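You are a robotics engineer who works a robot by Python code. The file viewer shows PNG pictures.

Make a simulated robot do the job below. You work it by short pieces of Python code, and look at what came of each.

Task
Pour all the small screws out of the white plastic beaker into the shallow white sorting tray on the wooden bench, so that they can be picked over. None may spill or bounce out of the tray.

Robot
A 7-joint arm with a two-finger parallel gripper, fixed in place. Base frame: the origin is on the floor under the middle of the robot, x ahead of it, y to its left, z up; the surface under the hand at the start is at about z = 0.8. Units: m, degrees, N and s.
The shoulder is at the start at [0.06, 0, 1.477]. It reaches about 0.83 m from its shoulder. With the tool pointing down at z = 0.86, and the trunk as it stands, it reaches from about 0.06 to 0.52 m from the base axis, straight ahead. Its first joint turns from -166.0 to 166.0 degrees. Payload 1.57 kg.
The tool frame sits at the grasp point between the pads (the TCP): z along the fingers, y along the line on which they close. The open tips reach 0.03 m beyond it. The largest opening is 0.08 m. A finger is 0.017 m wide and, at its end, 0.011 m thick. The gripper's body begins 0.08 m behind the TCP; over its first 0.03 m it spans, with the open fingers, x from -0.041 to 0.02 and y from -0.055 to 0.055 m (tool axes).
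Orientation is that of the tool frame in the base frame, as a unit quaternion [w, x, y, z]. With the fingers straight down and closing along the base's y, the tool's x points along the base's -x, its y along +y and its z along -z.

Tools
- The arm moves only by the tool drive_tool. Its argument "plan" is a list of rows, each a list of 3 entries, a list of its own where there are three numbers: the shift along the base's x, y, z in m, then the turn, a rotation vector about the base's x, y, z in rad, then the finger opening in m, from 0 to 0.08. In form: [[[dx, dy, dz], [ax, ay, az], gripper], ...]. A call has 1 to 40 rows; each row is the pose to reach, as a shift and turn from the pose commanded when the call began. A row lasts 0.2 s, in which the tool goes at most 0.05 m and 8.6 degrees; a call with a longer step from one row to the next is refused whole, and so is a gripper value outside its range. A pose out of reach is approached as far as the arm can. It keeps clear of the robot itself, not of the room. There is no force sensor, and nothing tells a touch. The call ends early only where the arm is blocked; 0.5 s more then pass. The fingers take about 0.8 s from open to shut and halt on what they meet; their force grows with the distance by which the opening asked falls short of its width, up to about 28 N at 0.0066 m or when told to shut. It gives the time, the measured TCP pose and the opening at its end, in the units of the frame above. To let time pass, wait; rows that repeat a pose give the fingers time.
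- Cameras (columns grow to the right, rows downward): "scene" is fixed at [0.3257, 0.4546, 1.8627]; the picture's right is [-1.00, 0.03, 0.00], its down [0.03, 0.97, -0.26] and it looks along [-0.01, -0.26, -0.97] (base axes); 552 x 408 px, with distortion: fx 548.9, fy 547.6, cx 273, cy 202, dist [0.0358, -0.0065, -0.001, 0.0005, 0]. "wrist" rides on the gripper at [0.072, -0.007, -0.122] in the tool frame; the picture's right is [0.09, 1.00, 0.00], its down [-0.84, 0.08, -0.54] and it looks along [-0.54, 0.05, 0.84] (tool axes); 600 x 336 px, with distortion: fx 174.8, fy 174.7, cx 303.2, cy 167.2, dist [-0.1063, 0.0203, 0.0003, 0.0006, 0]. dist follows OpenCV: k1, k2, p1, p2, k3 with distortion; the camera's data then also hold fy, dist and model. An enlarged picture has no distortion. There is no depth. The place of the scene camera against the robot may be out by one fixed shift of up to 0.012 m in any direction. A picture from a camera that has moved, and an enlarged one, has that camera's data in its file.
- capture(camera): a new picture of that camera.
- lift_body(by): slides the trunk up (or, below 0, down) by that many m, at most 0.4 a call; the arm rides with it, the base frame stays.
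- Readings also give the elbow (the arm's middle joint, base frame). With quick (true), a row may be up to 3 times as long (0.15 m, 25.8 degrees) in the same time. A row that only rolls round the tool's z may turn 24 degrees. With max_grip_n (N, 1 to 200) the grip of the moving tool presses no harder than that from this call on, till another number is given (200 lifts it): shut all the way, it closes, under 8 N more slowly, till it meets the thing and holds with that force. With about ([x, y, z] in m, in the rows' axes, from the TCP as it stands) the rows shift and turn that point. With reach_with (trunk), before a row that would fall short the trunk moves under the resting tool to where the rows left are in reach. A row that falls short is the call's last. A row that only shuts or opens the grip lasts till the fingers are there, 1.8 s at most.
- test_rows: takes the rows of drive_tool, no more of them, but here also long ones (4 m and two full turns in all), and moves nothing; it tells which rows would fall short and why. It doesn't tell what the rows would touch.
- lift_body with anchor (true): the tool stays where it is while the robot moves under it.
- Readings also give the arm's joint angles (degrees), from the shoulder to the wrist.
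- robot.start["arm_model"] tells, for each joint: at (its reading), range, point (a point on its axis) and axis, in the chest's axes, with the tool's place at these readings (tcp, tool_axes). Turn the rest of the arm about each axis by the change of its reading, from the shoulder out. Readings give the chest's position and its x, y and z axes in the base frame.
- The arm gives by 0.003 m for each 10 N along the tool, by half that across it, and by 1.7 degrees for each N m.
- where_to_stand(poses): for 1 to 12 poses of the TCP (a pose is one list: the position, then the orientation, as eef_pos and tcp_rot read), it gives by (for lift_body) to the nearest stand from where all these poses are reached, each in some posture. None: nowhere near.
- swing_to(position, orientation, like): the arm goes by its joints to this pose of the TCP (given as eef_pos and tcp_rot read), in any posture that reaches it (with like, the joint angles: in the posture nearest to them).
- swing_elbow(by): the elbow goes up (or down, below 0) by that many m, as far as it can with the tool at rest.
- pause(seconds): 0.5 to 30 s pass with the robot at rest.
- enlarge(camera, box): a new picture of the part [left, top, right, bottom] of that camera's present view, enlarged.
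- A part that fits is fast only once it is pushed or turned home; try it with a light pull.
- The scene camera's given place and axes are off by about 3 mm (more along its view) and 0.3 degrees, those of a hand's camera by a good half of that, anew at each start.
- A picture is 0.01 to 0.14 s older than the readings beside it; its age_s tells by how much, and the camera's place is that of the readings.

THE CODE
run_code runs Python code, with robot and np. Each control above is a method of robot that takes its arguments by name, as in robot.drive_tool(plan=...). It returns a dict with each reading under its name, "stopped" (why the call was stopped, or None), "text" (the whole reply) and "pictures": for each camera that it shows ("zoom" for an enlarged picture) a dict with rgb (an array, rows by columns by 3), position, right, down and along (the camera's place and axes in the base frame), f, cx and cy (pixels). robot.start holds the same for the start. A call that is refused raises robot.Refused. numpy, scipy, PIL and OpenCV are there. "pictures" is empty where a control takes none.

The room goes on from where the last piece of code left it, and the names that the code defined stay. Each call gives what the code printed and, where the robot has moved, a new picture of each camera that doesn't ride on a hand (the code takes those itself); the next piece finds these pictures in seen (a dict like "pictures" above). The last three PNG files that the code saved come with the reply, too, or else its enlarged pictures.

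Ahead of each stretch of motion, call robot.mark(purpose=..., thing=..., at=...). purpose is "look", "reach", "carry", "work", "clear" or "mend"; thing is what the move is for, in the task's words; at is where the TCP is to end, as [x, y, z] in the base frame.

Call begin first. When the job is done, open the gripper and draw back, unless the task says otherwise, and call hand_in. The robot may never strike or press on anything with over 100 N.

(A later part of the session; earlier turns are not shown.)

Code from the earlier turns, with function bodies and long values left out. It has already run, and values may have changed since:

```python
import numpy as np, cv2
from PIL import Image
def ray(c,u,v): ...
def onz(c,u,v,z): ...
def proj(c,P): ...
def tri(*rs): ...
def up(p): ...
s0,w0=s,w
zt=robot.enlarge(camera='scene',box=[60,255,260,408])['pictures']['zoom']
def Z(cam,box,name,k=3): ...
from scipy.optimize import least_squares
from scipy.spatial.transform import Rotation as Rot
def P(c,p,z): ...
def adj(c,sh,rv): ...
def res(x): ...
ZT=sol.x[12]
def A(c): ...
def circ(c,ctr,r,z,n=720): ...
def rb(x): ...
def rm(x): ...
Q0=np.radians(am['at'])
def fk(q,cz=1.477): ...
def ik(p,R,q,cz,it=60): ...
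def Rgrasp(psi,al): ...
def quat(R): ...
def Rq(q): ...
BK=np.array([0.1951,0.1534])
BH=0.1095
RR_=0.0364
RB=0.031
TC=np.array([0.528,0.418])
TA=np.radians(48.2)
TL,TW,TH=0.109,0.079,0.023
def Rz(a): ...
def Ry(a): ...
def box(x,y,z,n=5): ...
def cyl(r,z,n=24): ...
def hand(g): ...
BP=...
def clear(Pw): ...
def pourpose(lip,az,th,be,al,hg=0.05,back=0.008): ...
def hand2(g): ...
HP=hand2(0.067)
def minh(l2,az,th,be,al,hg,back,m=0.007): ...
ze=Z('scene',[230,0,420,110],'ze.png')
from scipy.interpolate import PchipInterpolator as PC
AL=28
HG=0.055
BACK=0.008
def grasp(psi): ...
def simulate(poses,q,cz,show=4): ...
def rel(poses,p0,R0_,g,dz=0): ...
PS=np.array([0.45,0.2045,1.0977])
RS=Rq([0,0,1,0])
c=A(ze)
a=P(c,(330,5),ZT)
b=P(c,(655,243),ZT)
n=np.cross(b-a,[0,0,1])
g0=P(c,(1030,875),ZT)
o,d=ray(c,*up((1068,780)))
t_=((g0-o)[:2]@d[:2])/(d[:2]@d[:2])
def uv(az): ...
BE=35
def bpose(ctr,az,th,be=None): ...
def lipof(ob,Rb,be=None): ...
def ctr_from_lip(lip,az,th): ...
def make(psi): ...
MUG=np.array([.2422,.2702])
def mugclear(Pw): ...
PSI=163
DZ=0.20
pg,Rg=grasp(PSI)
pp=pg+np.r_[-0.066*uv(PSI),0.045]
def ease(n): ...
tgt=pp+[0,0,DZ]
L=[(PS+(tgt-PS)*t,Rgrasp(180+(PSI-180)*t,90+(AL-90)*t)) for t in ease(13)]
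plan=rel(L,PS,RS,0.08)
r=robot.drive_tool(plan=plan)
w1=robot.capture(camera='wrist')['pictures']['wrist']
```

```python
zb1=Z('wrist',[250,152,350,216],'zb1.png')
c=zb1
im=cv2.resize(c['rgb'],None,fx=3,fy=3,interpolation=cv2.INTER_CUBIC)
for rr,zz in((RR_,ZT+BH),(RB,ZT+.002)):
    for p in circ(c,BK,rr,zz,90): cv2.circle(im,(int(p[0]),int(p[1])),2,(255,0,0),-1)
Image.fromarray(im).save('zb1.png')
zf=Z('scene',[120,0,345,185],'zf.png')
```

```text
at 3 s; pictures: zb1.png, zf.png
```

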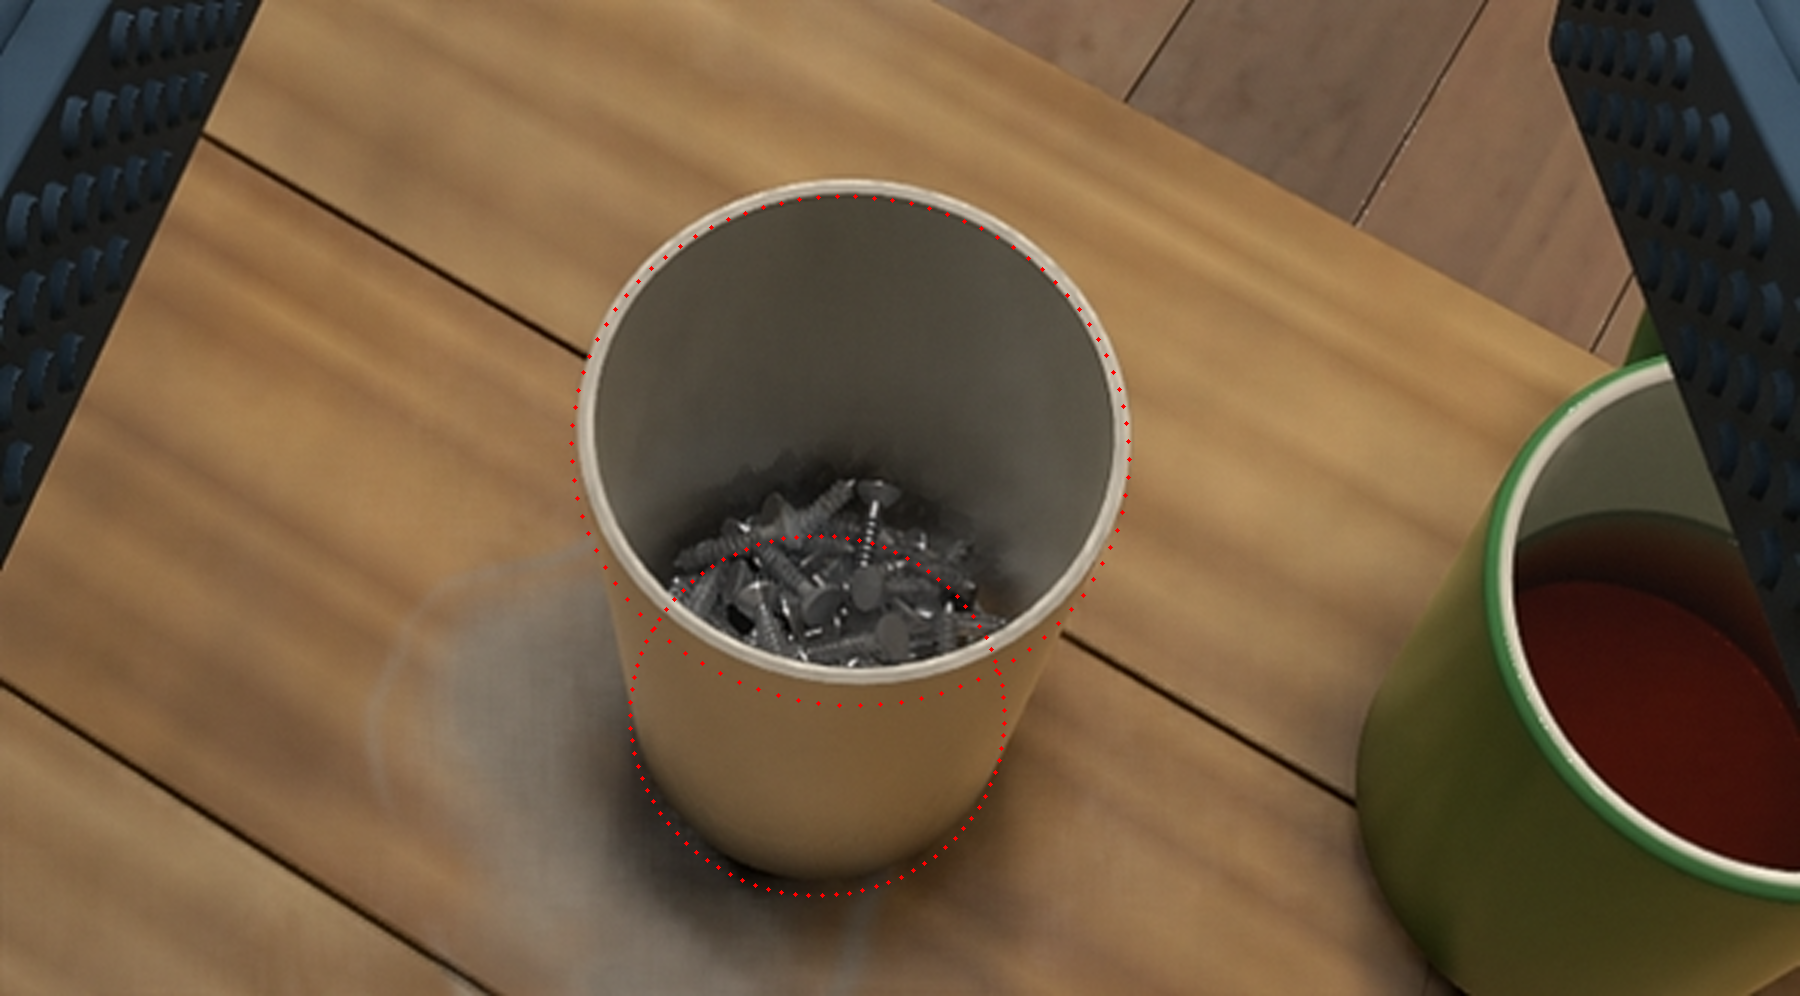

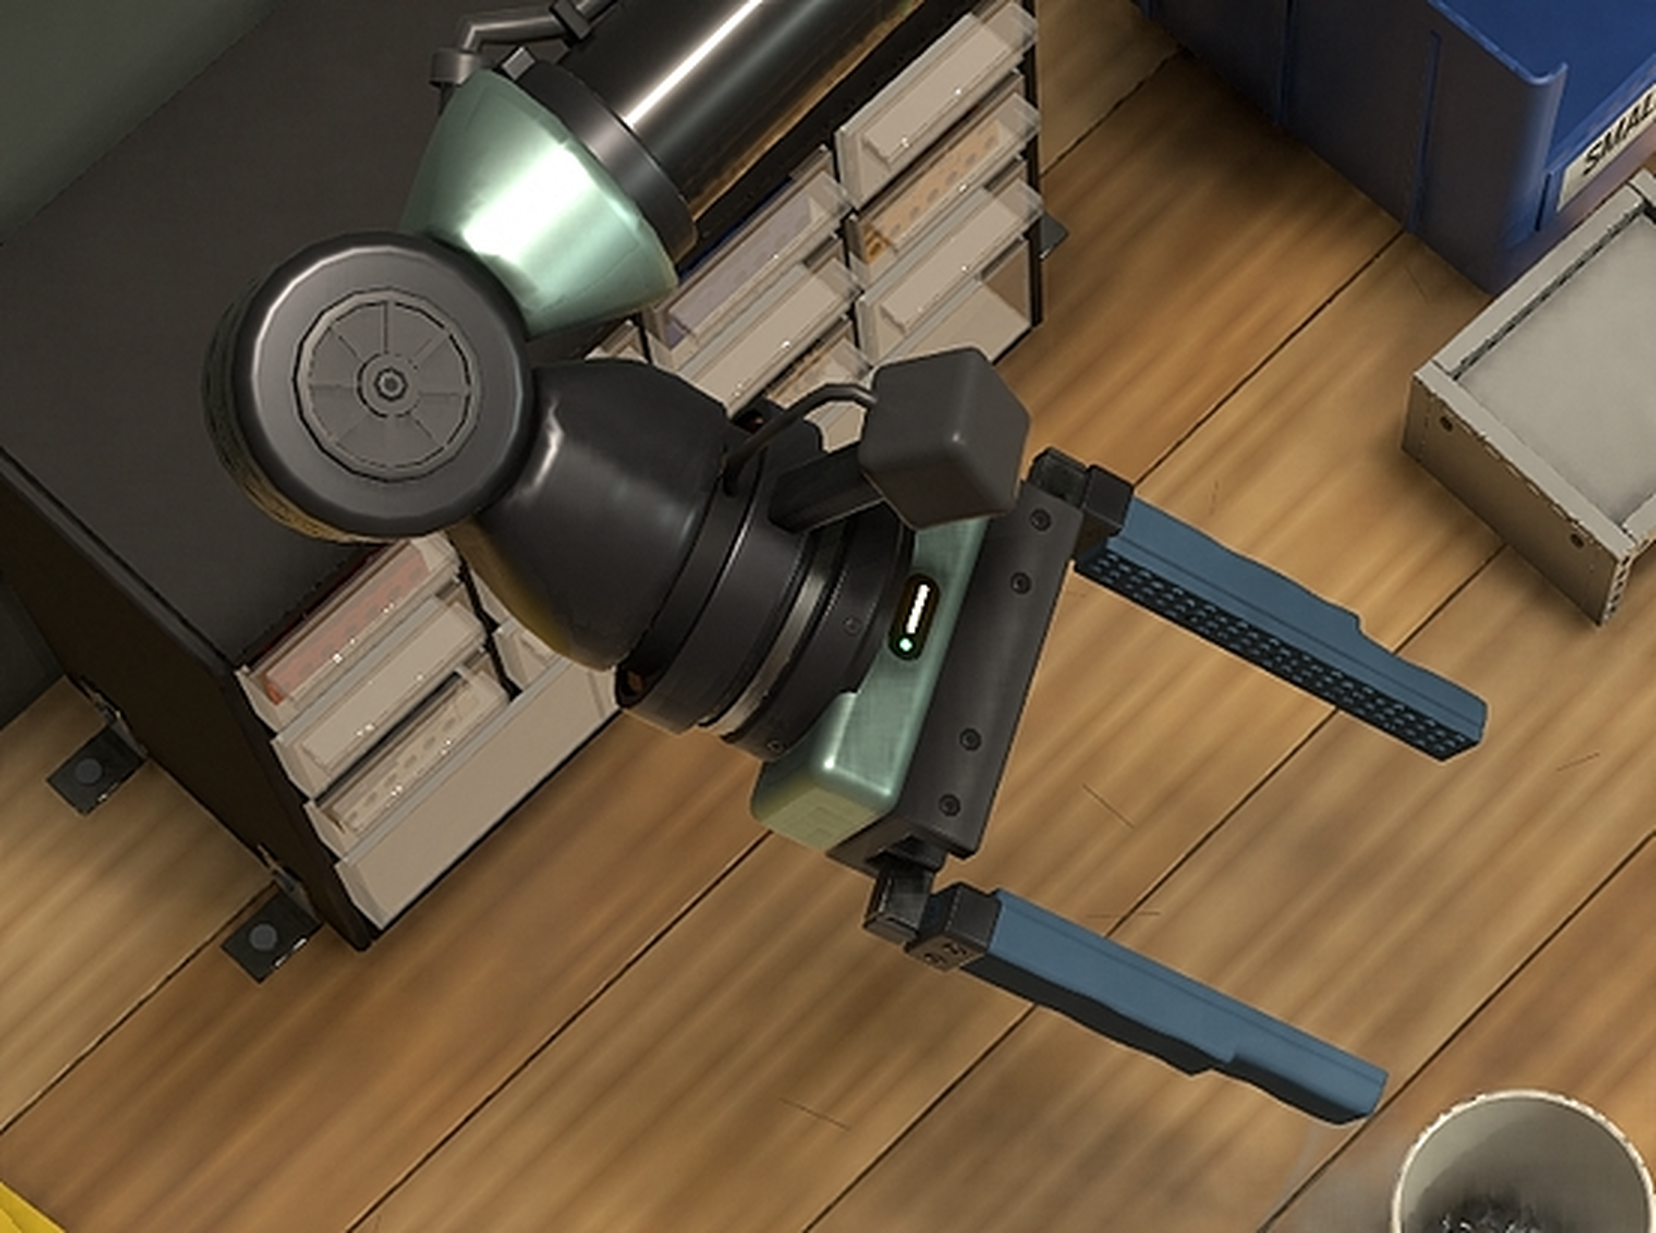

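```python
robot.mark(purpose='reach',thing='white plastic beaker',at=[float(x) for x in pg])
r=robot.lift_body(by=-0.20);print(r['text'])
w2=robot.capture(camera='wrist')['pictures']['wrist']
Image.fromarray(w2['rgb']).resize((1800,1008),Image.LANCZOS).save('wrist.png')
zb2=Z('wrist',[210,70,400,210],'zb2.png')
def overlay(c,name,items):
    im=cv2.resize(c['rgb'],None,fx=3,fy=3,interpolation=cv2.INTER_CUBIC)
    for Pw in items:
        for p in (proj(c,Pw)+.5)*3-.5:
            if abs(p).max()<5000: cv2.circle(im,(int(p[0]),int(p[1])),2,(255,0,0),-1)
    Image.fromarray(im).save(name)
def ring(ctr,r_,z_,n=90):
    t=np.linspace(0,2*np.pi,n);return np.stack([ctr[0]+r_*np.cos(t),ctr[1]+r_*np.sin(t),z_+0*t],1)
overlay(zb2,'zb2.png',[ring(BK,RR_,ZT+BH),ring(BK,RB,ZT+.002)])
```

```text
t: 6.1
eef_pos: [0.2664, 0.1316, 0.9045]
tcp_rot: [-0.508, 0.128, 0.848, 0.078]
finger_gap: 0.0799
joint angles: [43.6, 43.5, -92.1, 84.9, 100.6, -112.1, 70.8]
elbow: [0.2334, -0.1196, 1.0596]
trunk travel left (down, up): [-0.652, 0.338]
chest position: [0.0008, -0.0004, 1.2785]
chest axes: [[1.0, 0.0, 0.0001], [0.0, 1.0, 0.0], [-0.0001, 0.0, 1.0]]
at 6 s; pictures: scene, wrist.png, zb2.png
```

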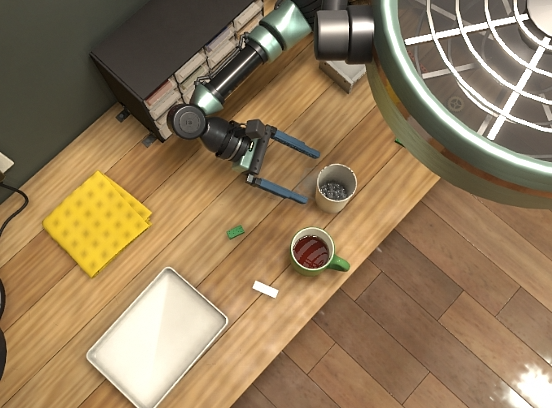

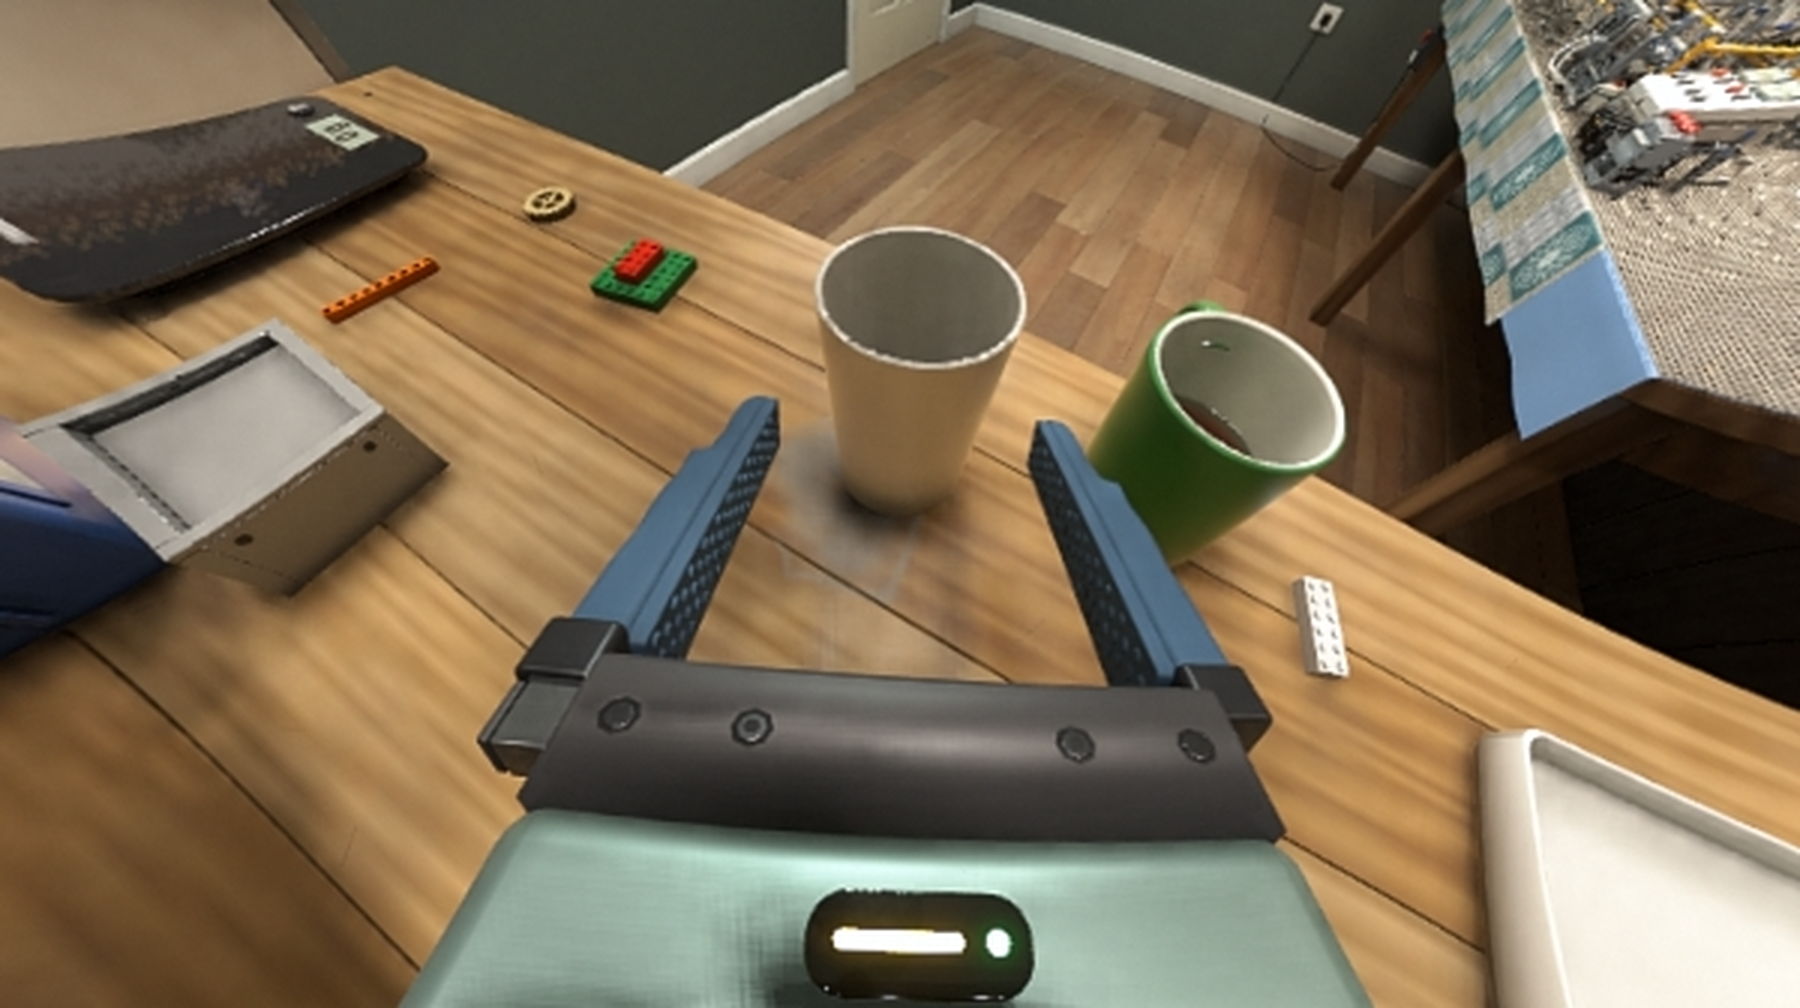

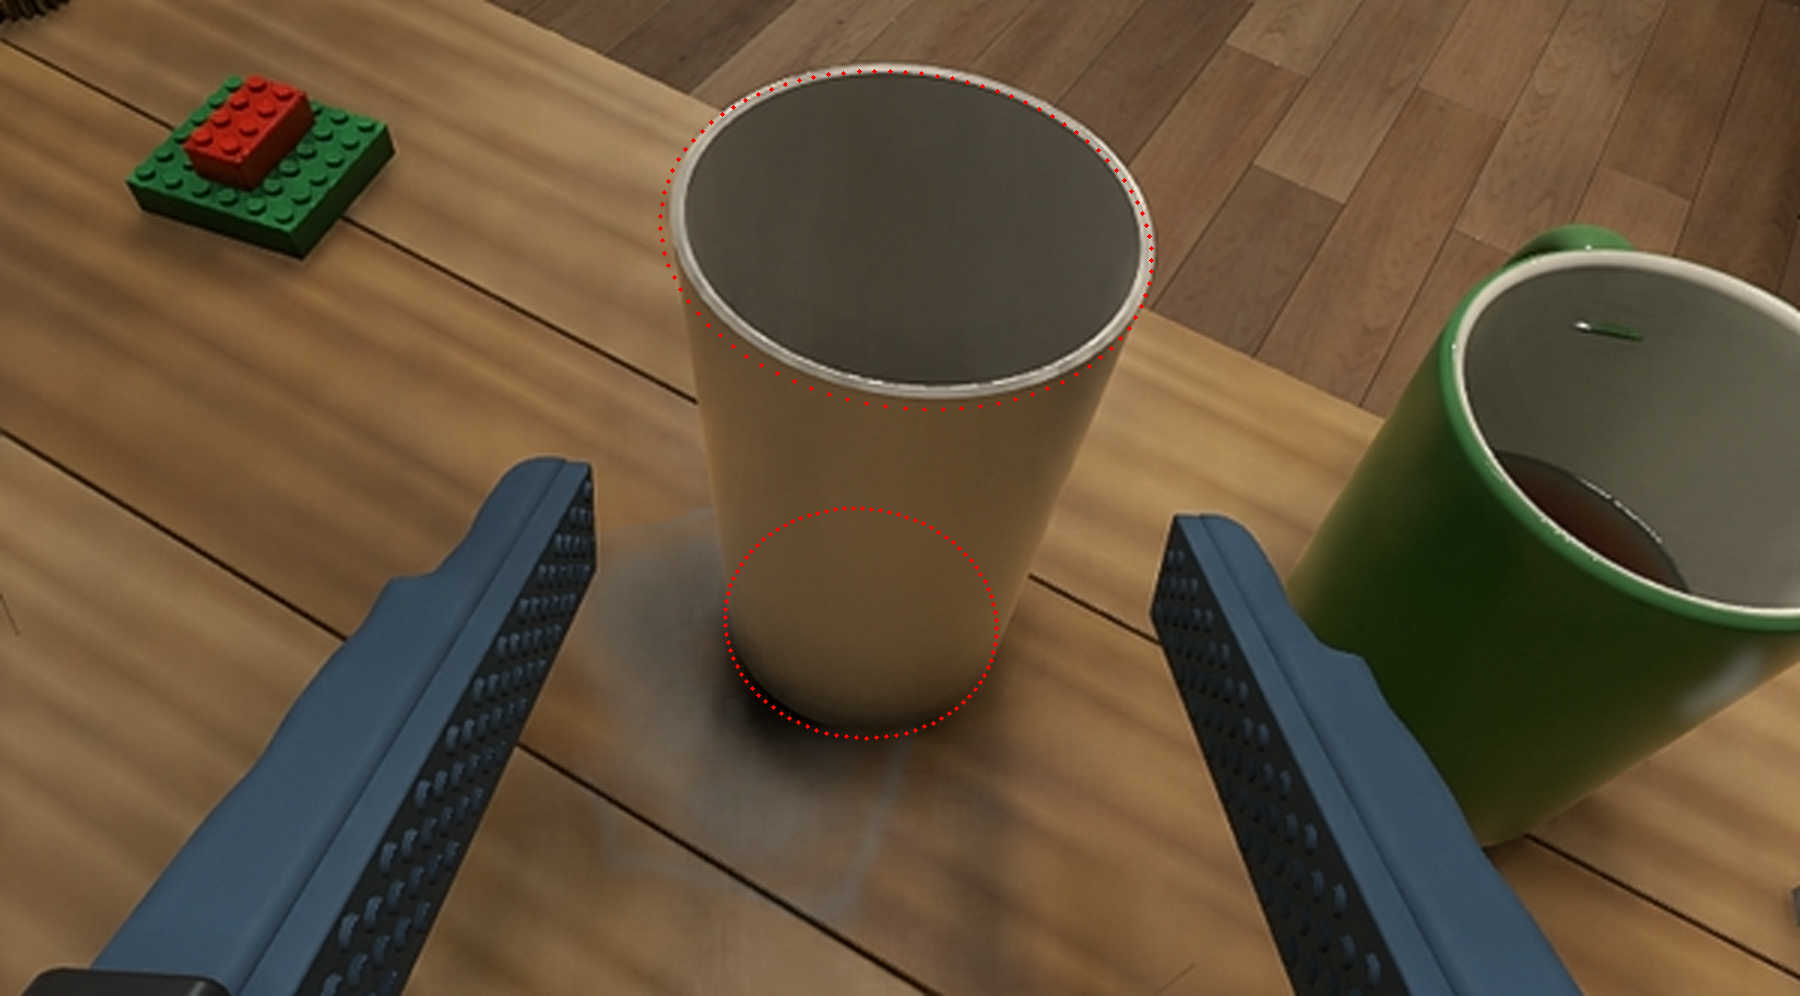

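```python
rim1=[(578,425),(850,179),(1131,435),(862,686),(660,250),(1050,262),(675,613),(1050,612)]
rim2=[(670,212),(885,63),(1156,250),(940,399),(735,103),(1065,115),(755,350),(1100,352)]
base1=[(645,770),(700,845),(820,880),(930,845),(985,785)]
base2=[(740,660),(790,710),(865,727),(940,710),(985,665)]
def rb2(x):
    r=[]
    for c,rm_,bs in((zb1,rim1,base1),(zb2,rim2,base2)):
        r+=[np.linalg.norm(P(c,p,x[2])[:2]-x[:2])-x[3] for p in rm_]
        r+=[.3*(np.linalg.norm(P(c,p,ZT+.002)[:2]-x[:2])-x[4]) for p in bs]
    return np.array(r)*1000
sb2=least_squares(rb2,[0.195,0.153,0.91,0.036,0.03]);print(sb2.x,rb2(sb2.x).round(1))
print('grey corner',tri(ray(w2,*up((447,465))),ray(A(ze),*up((1305,627)))),tri(ray(w2,*up((290,596))),ray(A(ze),*up((830,700)))))
print('gear',tri(ray(w1,*up((640,384))),ray(w2,*up((549,202)))),'grey top',tri(ray(w1,*up((500,507))),ray(w2,*up((277,319)))))
def trayring(z,L=TL,W=TW):
    pts=[(a,s_*W) for a in np.linspace(-L,L,60) for s_ in(1,-1)]+[(s_*L,b) for b in np.linspace(-W,W,44) for s_ in(1,-1)]
    pts=np.array(pts)@np.array([[np.cos(TA),np.sin(TA)],[-np.sin(TA),np.cos(TA)]])+TC
    return np.c_[pts,np.full(len(pts),z)]
zt2=Z('wrist',[410,180,600,336],'zt2.png')
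overlay(zt2,'zt2.png',[trayring(ZT+TH),trayring(ZT,TL-.003,TW-.003)])
overlay(A(zt),'zt.png',[trayring(ZT+TH)])
for c in(zb2,):
    R=Rq(r['tcp_rot']);print('tips',(proj(c,[np.array(r['eef_pos'])+R@[.0085,s_*.04,.03] for s_ in(-1,1)])+.5)*3-.5)
```

```text
[0.19239406 0.15479697 0.9082784  0.03645852 0.03148507] [ 0.1  0.2 -0.3  0.1  0.  -0.6 -0.7 -0.5  0.1  0.3 -0.  -0.1 -0.2 -0.4
  0.4  0.5  0.3 -0.1  0.2  0.6  0.4  0.1  0.2 -0.1 -0.1 -0.2]
grey corner (array([ 0.04421106, -0.18987452,  0.67838282]), [np.float64(0.016924386138410377), np.float64(0.01692438613841037)]) (array([ 0.19950871, -0.12946603,  0.80024754]), [np.float64(0.008021887819051835), np.float64(0.008021887819051866)])
gear (array([-0.08236268, -0.04424428,  0.80276712]), [np.float64(0.00031986585012382454), np.float64(0.00031986585012380915)]) grey top (array([ 0.06706086, -0.14682757,  0.84241683]), [np.float64(0.0005661102235359637), np.float64(0.0005661102235357777)])
tips [[ 601.08205071  480.68582382]
 [1176.78962163  531.66079501]]
at 6 s; pictures: zt2.png, zt.png
```

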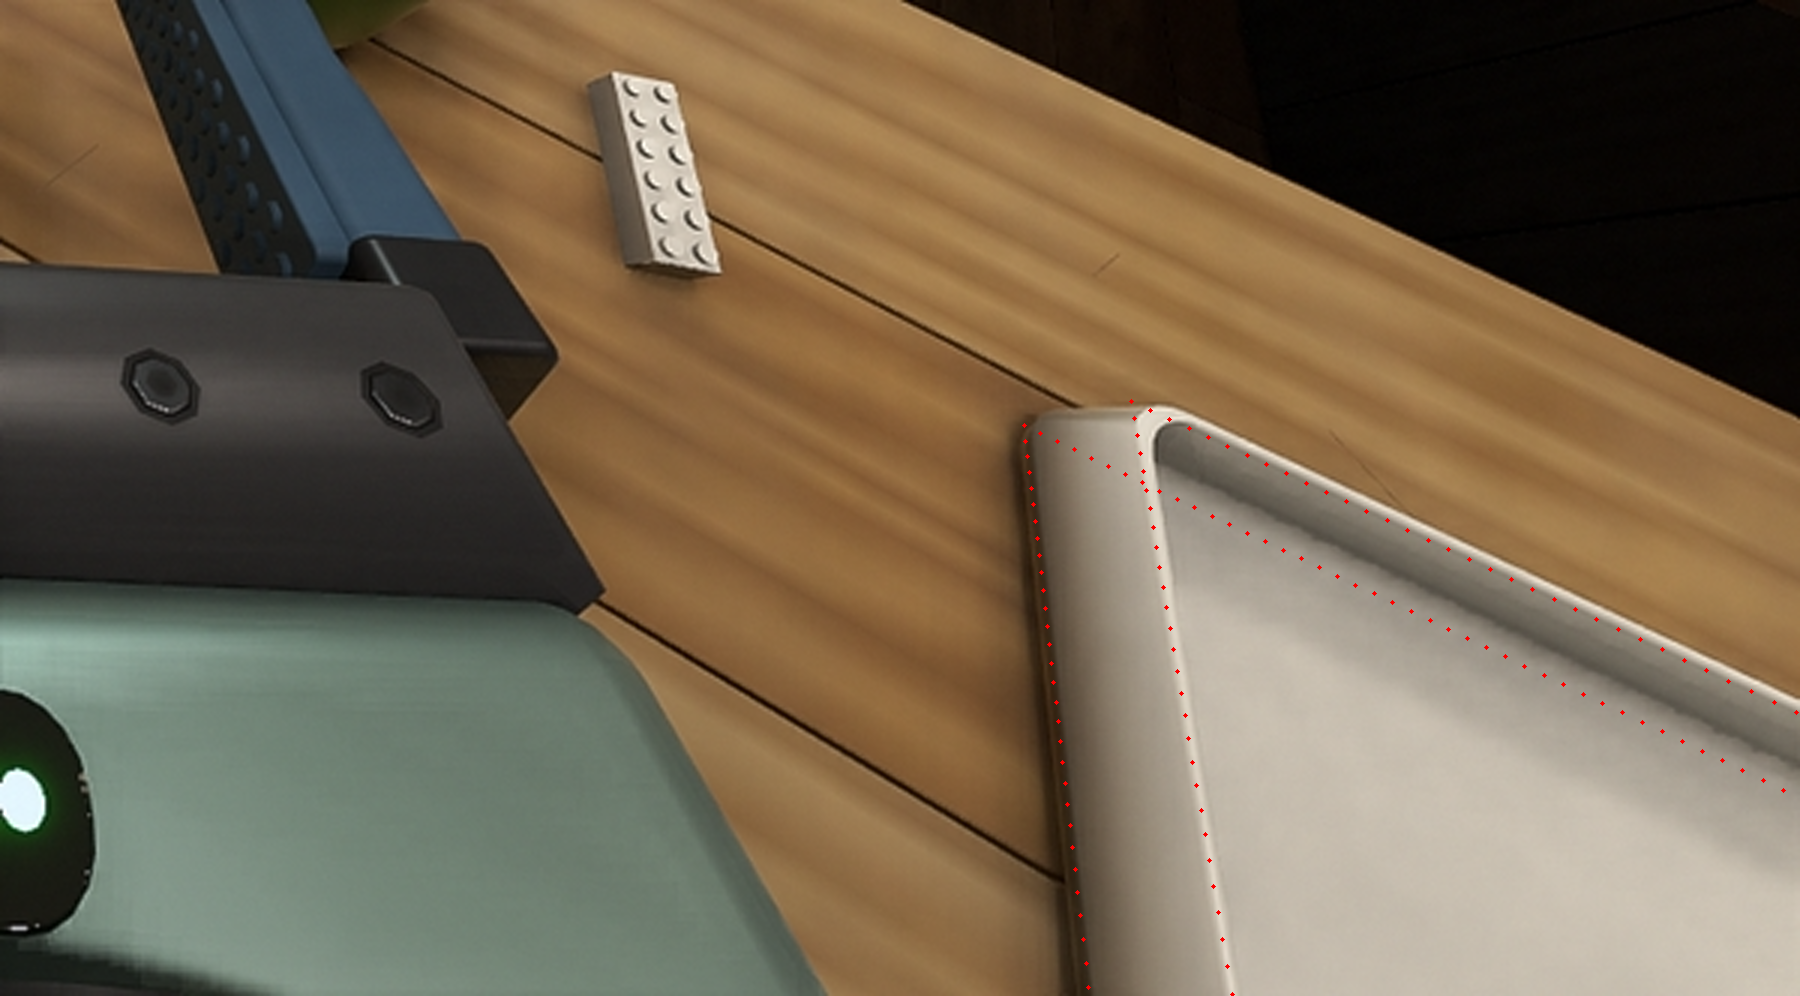

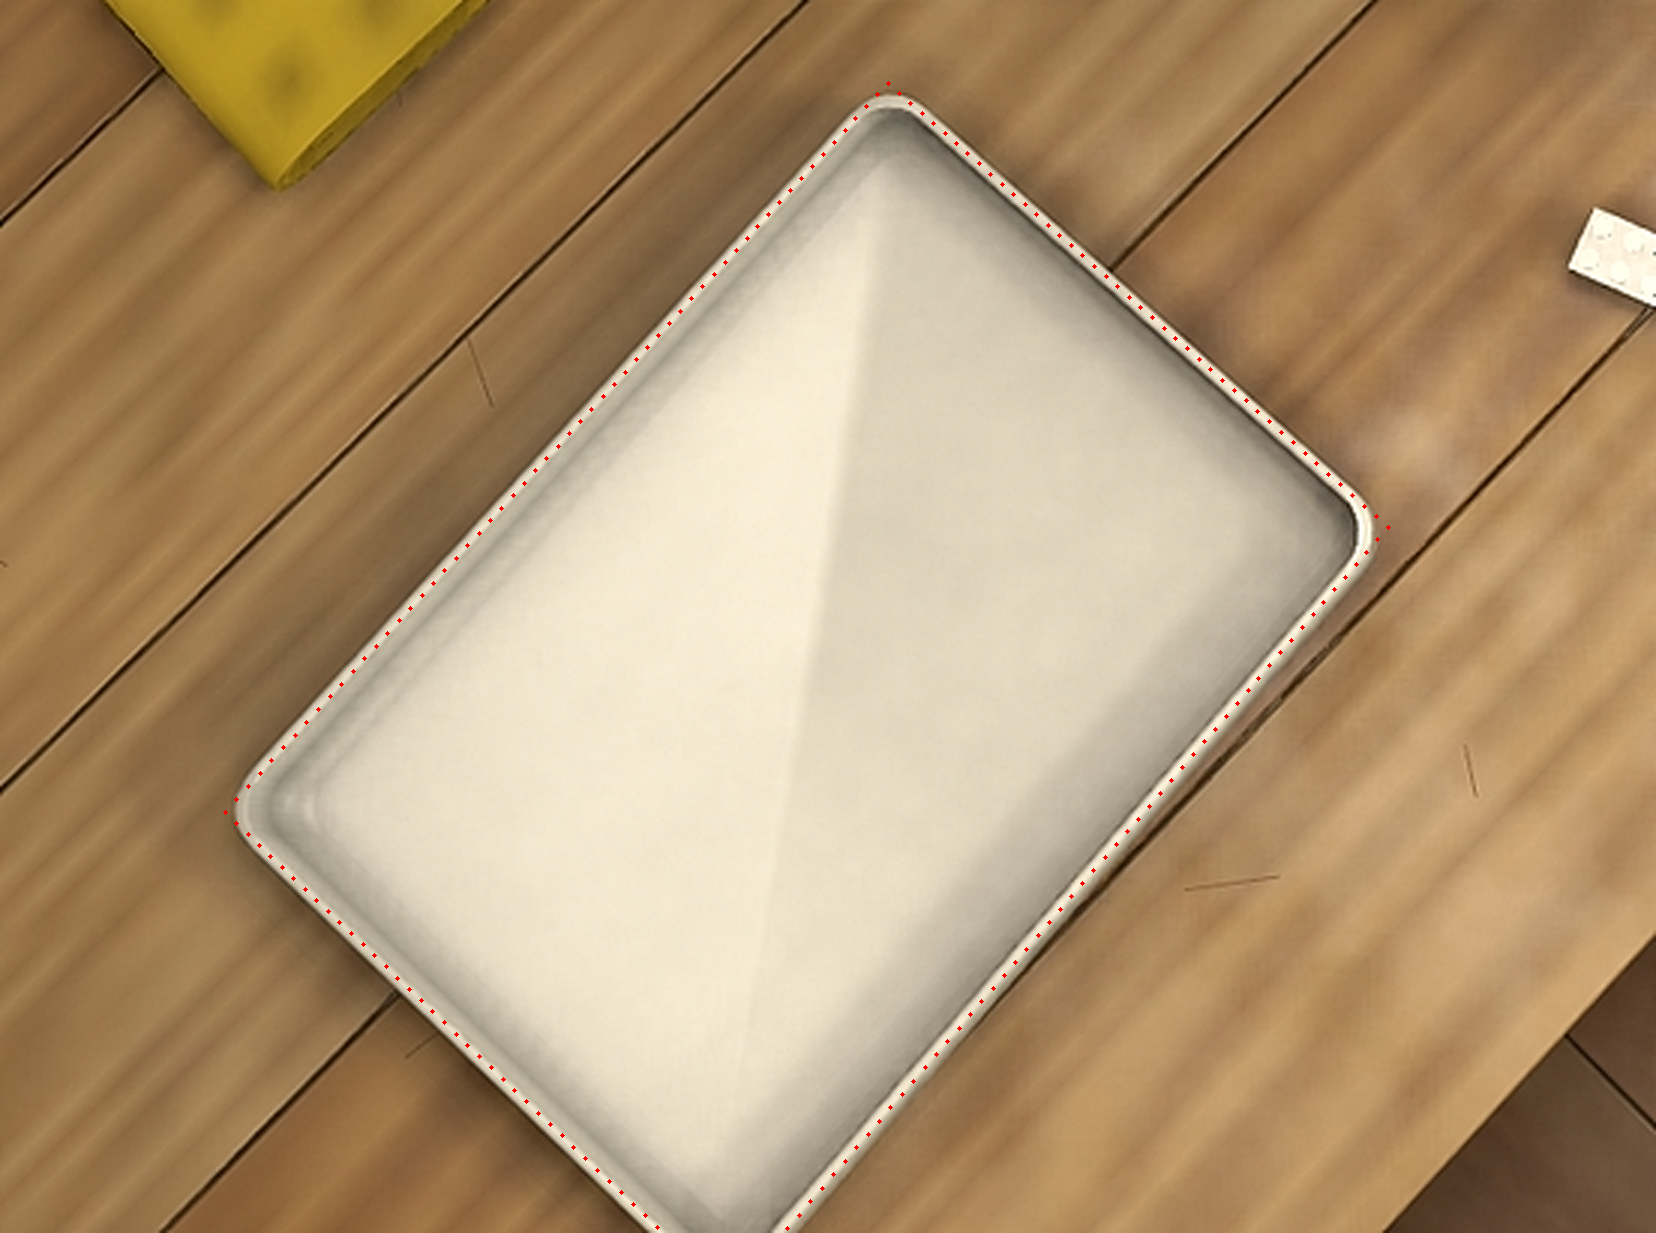

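```python
BK=np.array([0.1927,0.1547]);BH=0.109;RB=0.0313
pg,Rg=grasp(PSI)
p0=np.array(r['eef_pos']);Rc=Rg
L=[]
for t in ease(7):
    p=p0+(pg-p0)*t;p[2]=p0[2]+(pg[2]-p0[2])*(1-(1-t)**1.3)
    L.append((p,Rg))
plan=rel(L,p0,Rc,0.08)
robot.mark(purpose='reach',thing='white plastic beaker',at=[float(x) for x in pg])
r=robot.drive_tool(plan=plan);print(r['text']);print(pg)
zb3=Z('wrist',[190,40,420,230],'zb3.png')
overlay(zb3,'zb3.png',[ring(BK,RR_,ZT+BH),ring(BK,RB,ZT+.002),ring(BK,.034,ZT+HG)])
```

```text
t: 7.9
eef_pos: [0.2002, 0.1523, 0.8592]
tcp_rot: [-0.508, 0.127, 0.848, 0.078]
finger_gap: 0.0799
joint angles: [48.6, 44.9, -110.7, 90.9, 101.6, -97.0, 70.1]
elbow: [0.217, -0.1334, 1.059]
joints allow a turn about the tool's z of: [130.0, -240.0]
trunk travel left (down, up): [-0.652, 0.338]
chest position: [0.0009, -0.0004, 1.2781]
chest axes: [[1.0, 0.0, 0.0], [0.0, 1.0, 0.0], [0.0, 0.0, 1.0]]
[0.19945494 0.15263481 0.85825073]
at 8 s; pictures: scene, zb3.png
```

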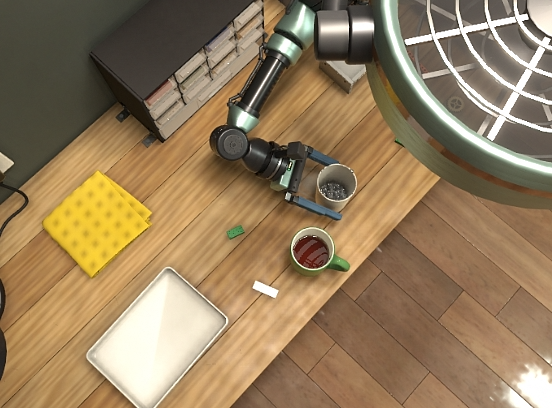

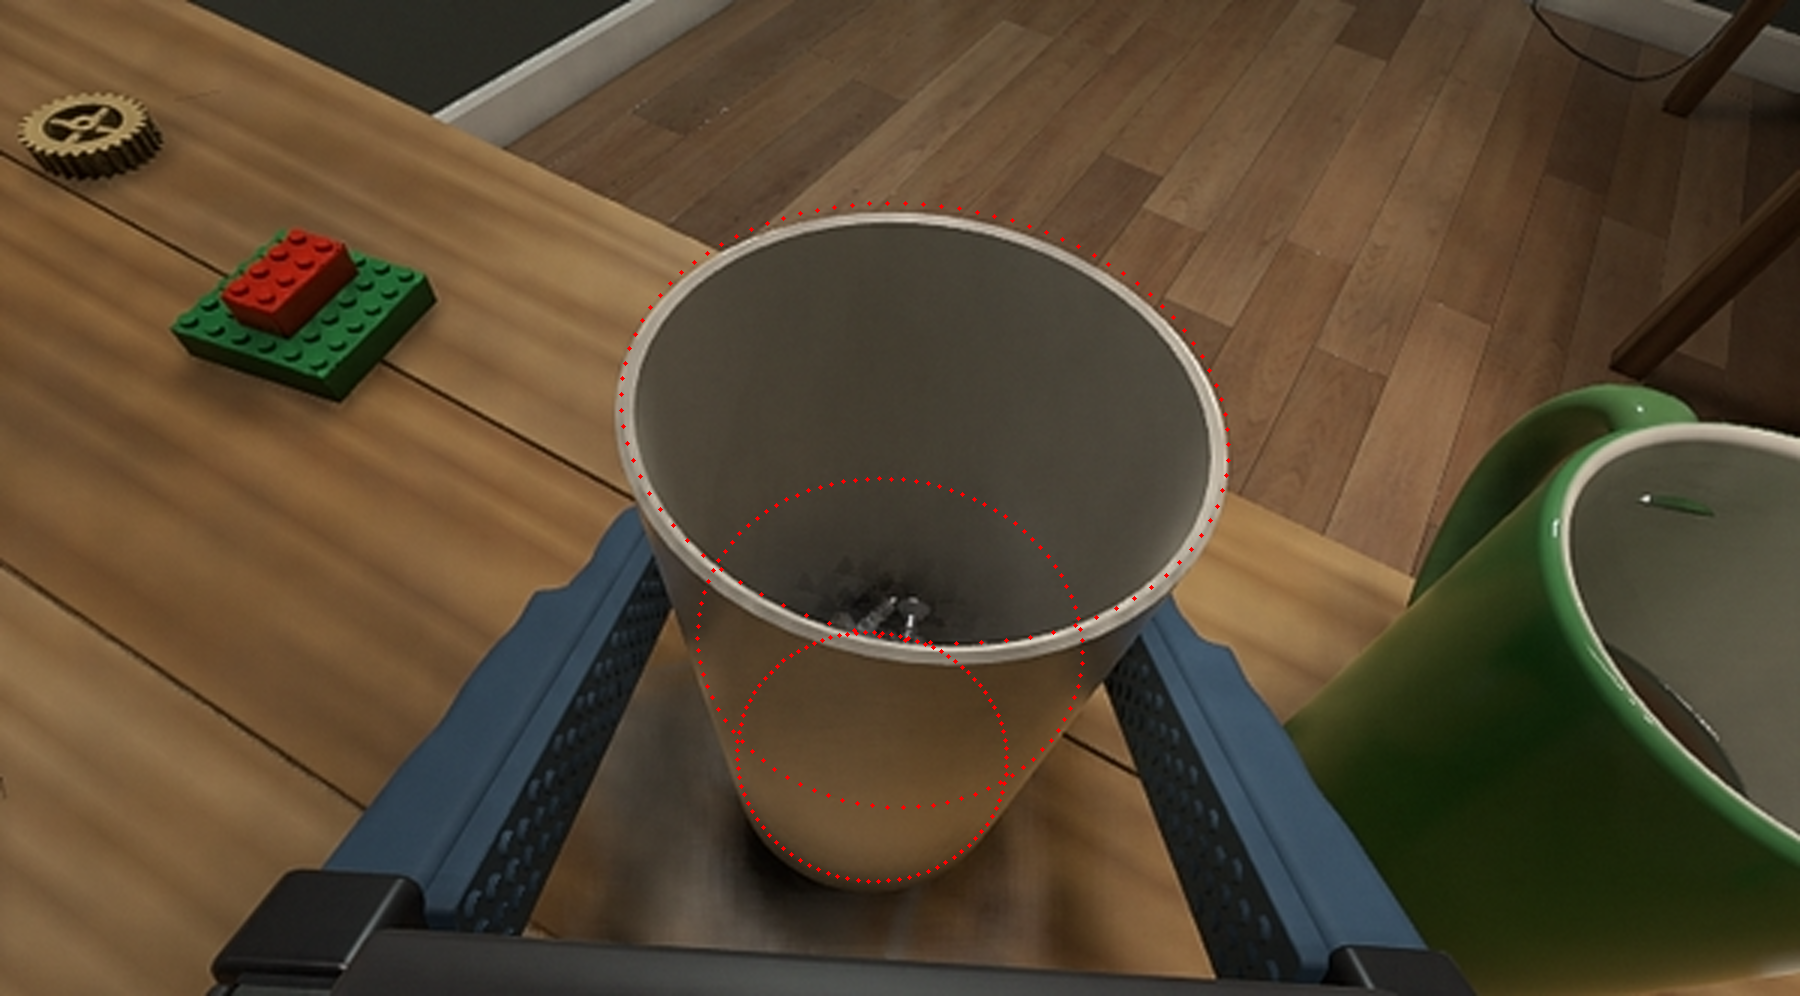

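```python
robot.mark(purpose='reach',thing='white plastic beaker',at=[float(x) for x in pg])
r=robot.drive_tool(plan=[[[0,0,0],[0,0,0],0.0]],max_grip_n=22);print(r['text'])
zb4=Z('wrist',[190,40,420,230],'zb4.png')
overlay(zb4,'zb4.png',[ring(BK,RR_,ZT+BH),ring(BK,RB,ZT+.002)])
def clear(Pw):
    d=(Pw[:,:2]-TC)@np.array([[np.cos(TA),-np.sin(TA)],[np.sin(TA),np.cos(TA)]])
    e=np.maximum(np.abs(d[:,0])-TL,np.abs(d[:,1])-TW)
    zz=Pw[:,2]-ZT
    wall=np.hypot(np.maximum(np.abs(e+.001)-.003,0),np.maximum(zz-0.024,0))
    return min(wall.min(),(zz-np.where(e<0,.005,0)).min())
def hand3(g):
    h=g/2;L=[]
    for s_ in(1,-1):
        L+=[box((-.0085,.0085),(s_*h,s_*(h+.011)),(0.0,.03),4),box((-.009,.009),(s_*h,s_*(h+.015)),(-.03,.003),4),box((-.012,.012),(s_*h,s_*(h+.017)),(-.09,-.03),4)]
    L+=[box((-.041,.022),(-.055,.055),(-.125,-.08),6),cyl(.04,(-.2,-.125),24),box((.058,.1),(-.023,.01),(-.152,-.108),5),cyl(.055,(-.26,-.19),16)]
    return np.vstack(L)
HP=hand3(0.067)
K=[(0,np.r_[BK,ZT+HG],PSI+BE,0),
   (0.7,np.r_[BK+[.006,-.002],ZT+HG+.035],PSI+BE,0),
   (1.6,np.r_[.285,.165,ZT+HG+.085],PSI+BE-3,9),
   (2.6,np.r_[.425,.26,ZT+HG+.095],189,33),
   (3.6,ctr_from_lip([.485,.378,ZT+.082],186,60),186,60),
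   (4.6,ctr_from_lip([.508,.407,ZT+.049],191,78),191,78),
   (5.8,ctr_from_lip([.513,.413,ZT+.027],196,89),196,89)]
def spl(K,end0=True):
    ts=np.array([k[0] for k in K]);Y=np.array([np.r_[k[1],k[2],k[3]] for k in K])
    from scipy.interpolate import CubicHermiteSpline
    d=PC(ts,Y).derivative()(ts);d[0]=0 if end0 else d[0];d[-1]=0 if end0 else d[-1]
    return CubicHermiteSpline(ts,Y,d),ts[-1]
def build(K,end0=True,verbose=True):
    f,T=spl(K,end0);M=[];last=None
    for t in np.arange(1,int(round(T/.2))+1)*.2:
        y=f(t);p,R,ob,Rb=bpose(y[:3],y[3],y[4]);M.append((p,R))
        st=(np.linalg.norm(p-last[0]),np.degrees(Rot.from_matrix(R@last[1].T).magnitude())) if last else (0,0);last=(p,R)
        if verbose:print('t%.1f th%.0f hand%.3f bk%.3f mug%.3f step %.3f %.1f'%(t,y[4],clear(HP@R.T+p),clear(BP@Rb.T+ob),mugclear(np.vstack([HP@R.T+p,BP@Rb.T+ob])),*st),lipof(ob,Rb).round(3))
    return M
M=build(K)
plan=rel(M,pg,Rg,0.0)
print(robot.test_rows(plan=plan)['text'])
q=simulate(M,np.radians(r['joint angles']),1.278,4)
```

```text
t: 8.6
eef_pos: [0.2002, 0.1525, 0.8593]
tcp_rot: [-0.508, 0.127, 0.848, 0.077]
finger_gap: 0.0673
joint angles: [48.5, 44.9, -110.7, 90.8, 101.6, -97.0, 70.1]
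elbow: [0.2198, -0.1329, 1.0557]
joints allow a turn about the tool's z of: [130.0, -240.0]
trunk travel left (down, up): [-0.652, 0.338]
chest position: [0.0008, -0.0004, 1.2782]
chest axes: [[1.0, 0.0, 0.0001], [0.0, 1.0, 0.0001], [-0.0001, -0.0001, 1.0]]
t0.2 th0 hand0.042 bk0.005 mug0.035 step 0.000 0.0 [0.159 0.143 0.913]
t0.4 th0 hand0.053 bk0.016 mug0.036 step 0.011 0.0 [0.16  0.142 0.925]
t0.6 th0 hand0.066 bk0.029 mug0.036 step 0.013 0.0 [0.163 0.142 0.938]
t0.8 th0 hand0.078 bk0.041 mug0.035 step 0.012 0.2 [0.167 0.142 0.949]
t1.0 th1 hand0.090 bk0.053 mug0.034 step 0.019 1.3 [0.18  0.143 0.961]
t1.2 th4 hand0.102 bk0.065 mug0.032 step 0.025 2.2 [0.199 0.146 0.973]
t1.4 th6 hand0.112 bk0.075 mug0.039 step 0.027 2.8 [0.221 0.149 0.983]
t1.6 th9 hand0.116 bk0.081 mug0.043 step 0.025 3.0 [0.242 0.154 0.987]
t1.8 th12 hand0.118 bk0.083 mug0.050 step 0.026 3.6 [0.264 0.163 0.988]
t2.0 th17 hand0.118 bk0.084 mug0.062 step 0.033 4.7 [0.289 0.18  0.986]
t2.2 th22 hand0.117 bk0.086 mug0.080 step 0.036 5.4 [0.315 0.203 0.984]
t2.4 th28 hand0.116 bk0.086 mug0.100 step 0.037 5.6 [0.341 0.227 0.98 ]
t2.6 th33 hand0.114 bk0.084 mug0.120 step 0.035 5.4 [0.366 0.251 0.975]
t2.8 th38 hand0.105 bk0.063 mug0.135 step 0.038 5.4 [0.392 0.276 0.963]
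t3.0 th44 hand0.071 bk0.046 mug0.153 step 0.044 5.8 [0.422 0.306 0.943]
t3.2 th50 hand0.049 bk0.033 mug0.179 step 0.044 5.8 [0.45  0.336 0.919]
t3.4 th55 hand0.036 bk0.019 mug0.203 step 0.037 5.4 [0.472 0.361 0.896]
t3.6 th60 hand0.028 bk0.012 mug0.199 step 0.022 4.8 [0.485 0.378 0.881]
t3.8 th64 hand0.025 bk0.010 mug0.194 step 0.012 4.3 [0.491 0.388 0.873]
t4.0 th68 hand0.023 bk0.010 mug0.191 step 0.010 4.1 [0.497 0.395 0.865]
t4.2 th72 hand0.022 bk0.011 mug0.188 step 0.008 3.9 [0.502 0.401 0.859]
t4.4 th75 hand0.021 bk0.012 mug0.185 step 0.006 3.5 [0.506 0.404 0.853]
t4.6 th78 hand0.020 bk0.012 mug0.181 step 0.004 3.0 [0.508 0.407 0.848]
t4.8 th81 hand0.020 bk0.013 mug0.175 step 0.003 2.7 [0.509 0.409 0.844]
t5.0 th83 hand0.019 bk0.014 mug0.169 step 0.003 2.7 [0.51  0.41  0.839]
t5.2 th85 hand0.017 bk0.014 mug0.164 step 0.003 2.5 [0.511 0.411 0.834]
t5.4 th87 hand0.015 bk0.015 mug0.161 step 0.003 2.1 [0.512 0.412 0.83 ]
t5.6 th89 hand0.013 bk0.015 mug0.158 step 0.002 1.4 [0.513 0.413 0.827]
t5.8 th89 hand0.013 bk0.015 mug0.158 step 0.001 0.5 [0.513 0.413 0.826]
every row is in reach
0 [0.2   0.152 0.863] [  49.   45. -111.   92.  102.  -97.   71.] e0.000 elb [ 0.22 -0.14  1.06] wr [0.39 0.09 0.97]
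4 [0.222 0.152 0.912] [  48.   49. -105.   97.  106. -100.   76.] e0.000 elb [ 0.23 -0.14  1.07] wr [0.41 0.09 1.02]
8 [0.316 0.172 0.948] [ 38.  55. -91.  90. 107. -99.  73.] e0.000 elb [ 0.27 -0.13  1.11] wr [0.48 0.09 1.09]
12 [0.428 0.256 0.956] [ 21.  62. -81.  76.  98. -85.  67.] e0.000 elb [ 0.32 -0.07  1.14] wr [0.52 0.16 1.13]
16 [0.538 0.364 0.902] [ -7.  66. -76.  40.  91. -64.  49.] e0.000 elb [0.33 0.06 1.16] wr [0.56 0.25 1.1 ]
20 [0.563 0.406 0.884] [-12.  64. -78.  37.  84. -47.  46.] e0.000 elb [0.32 0.08 1.15] wr [0.53 0.29 1.07]
24 [0.565 0.419 0.874] [ -9.  62. -82.  43.  77. -37.  44.] e0.000 elb [0.32 0.07 1.14] wr [0.51 0.29 1.05]
28 [0.563 0.423 0.868] [ -8.  60. -83.  46.  74. -32.  42.] e0.000 elb [0.31 0.06 1.13] wr [0.5  0.29 1.03]
at 9 s; pictures: scene, zb4.png
```

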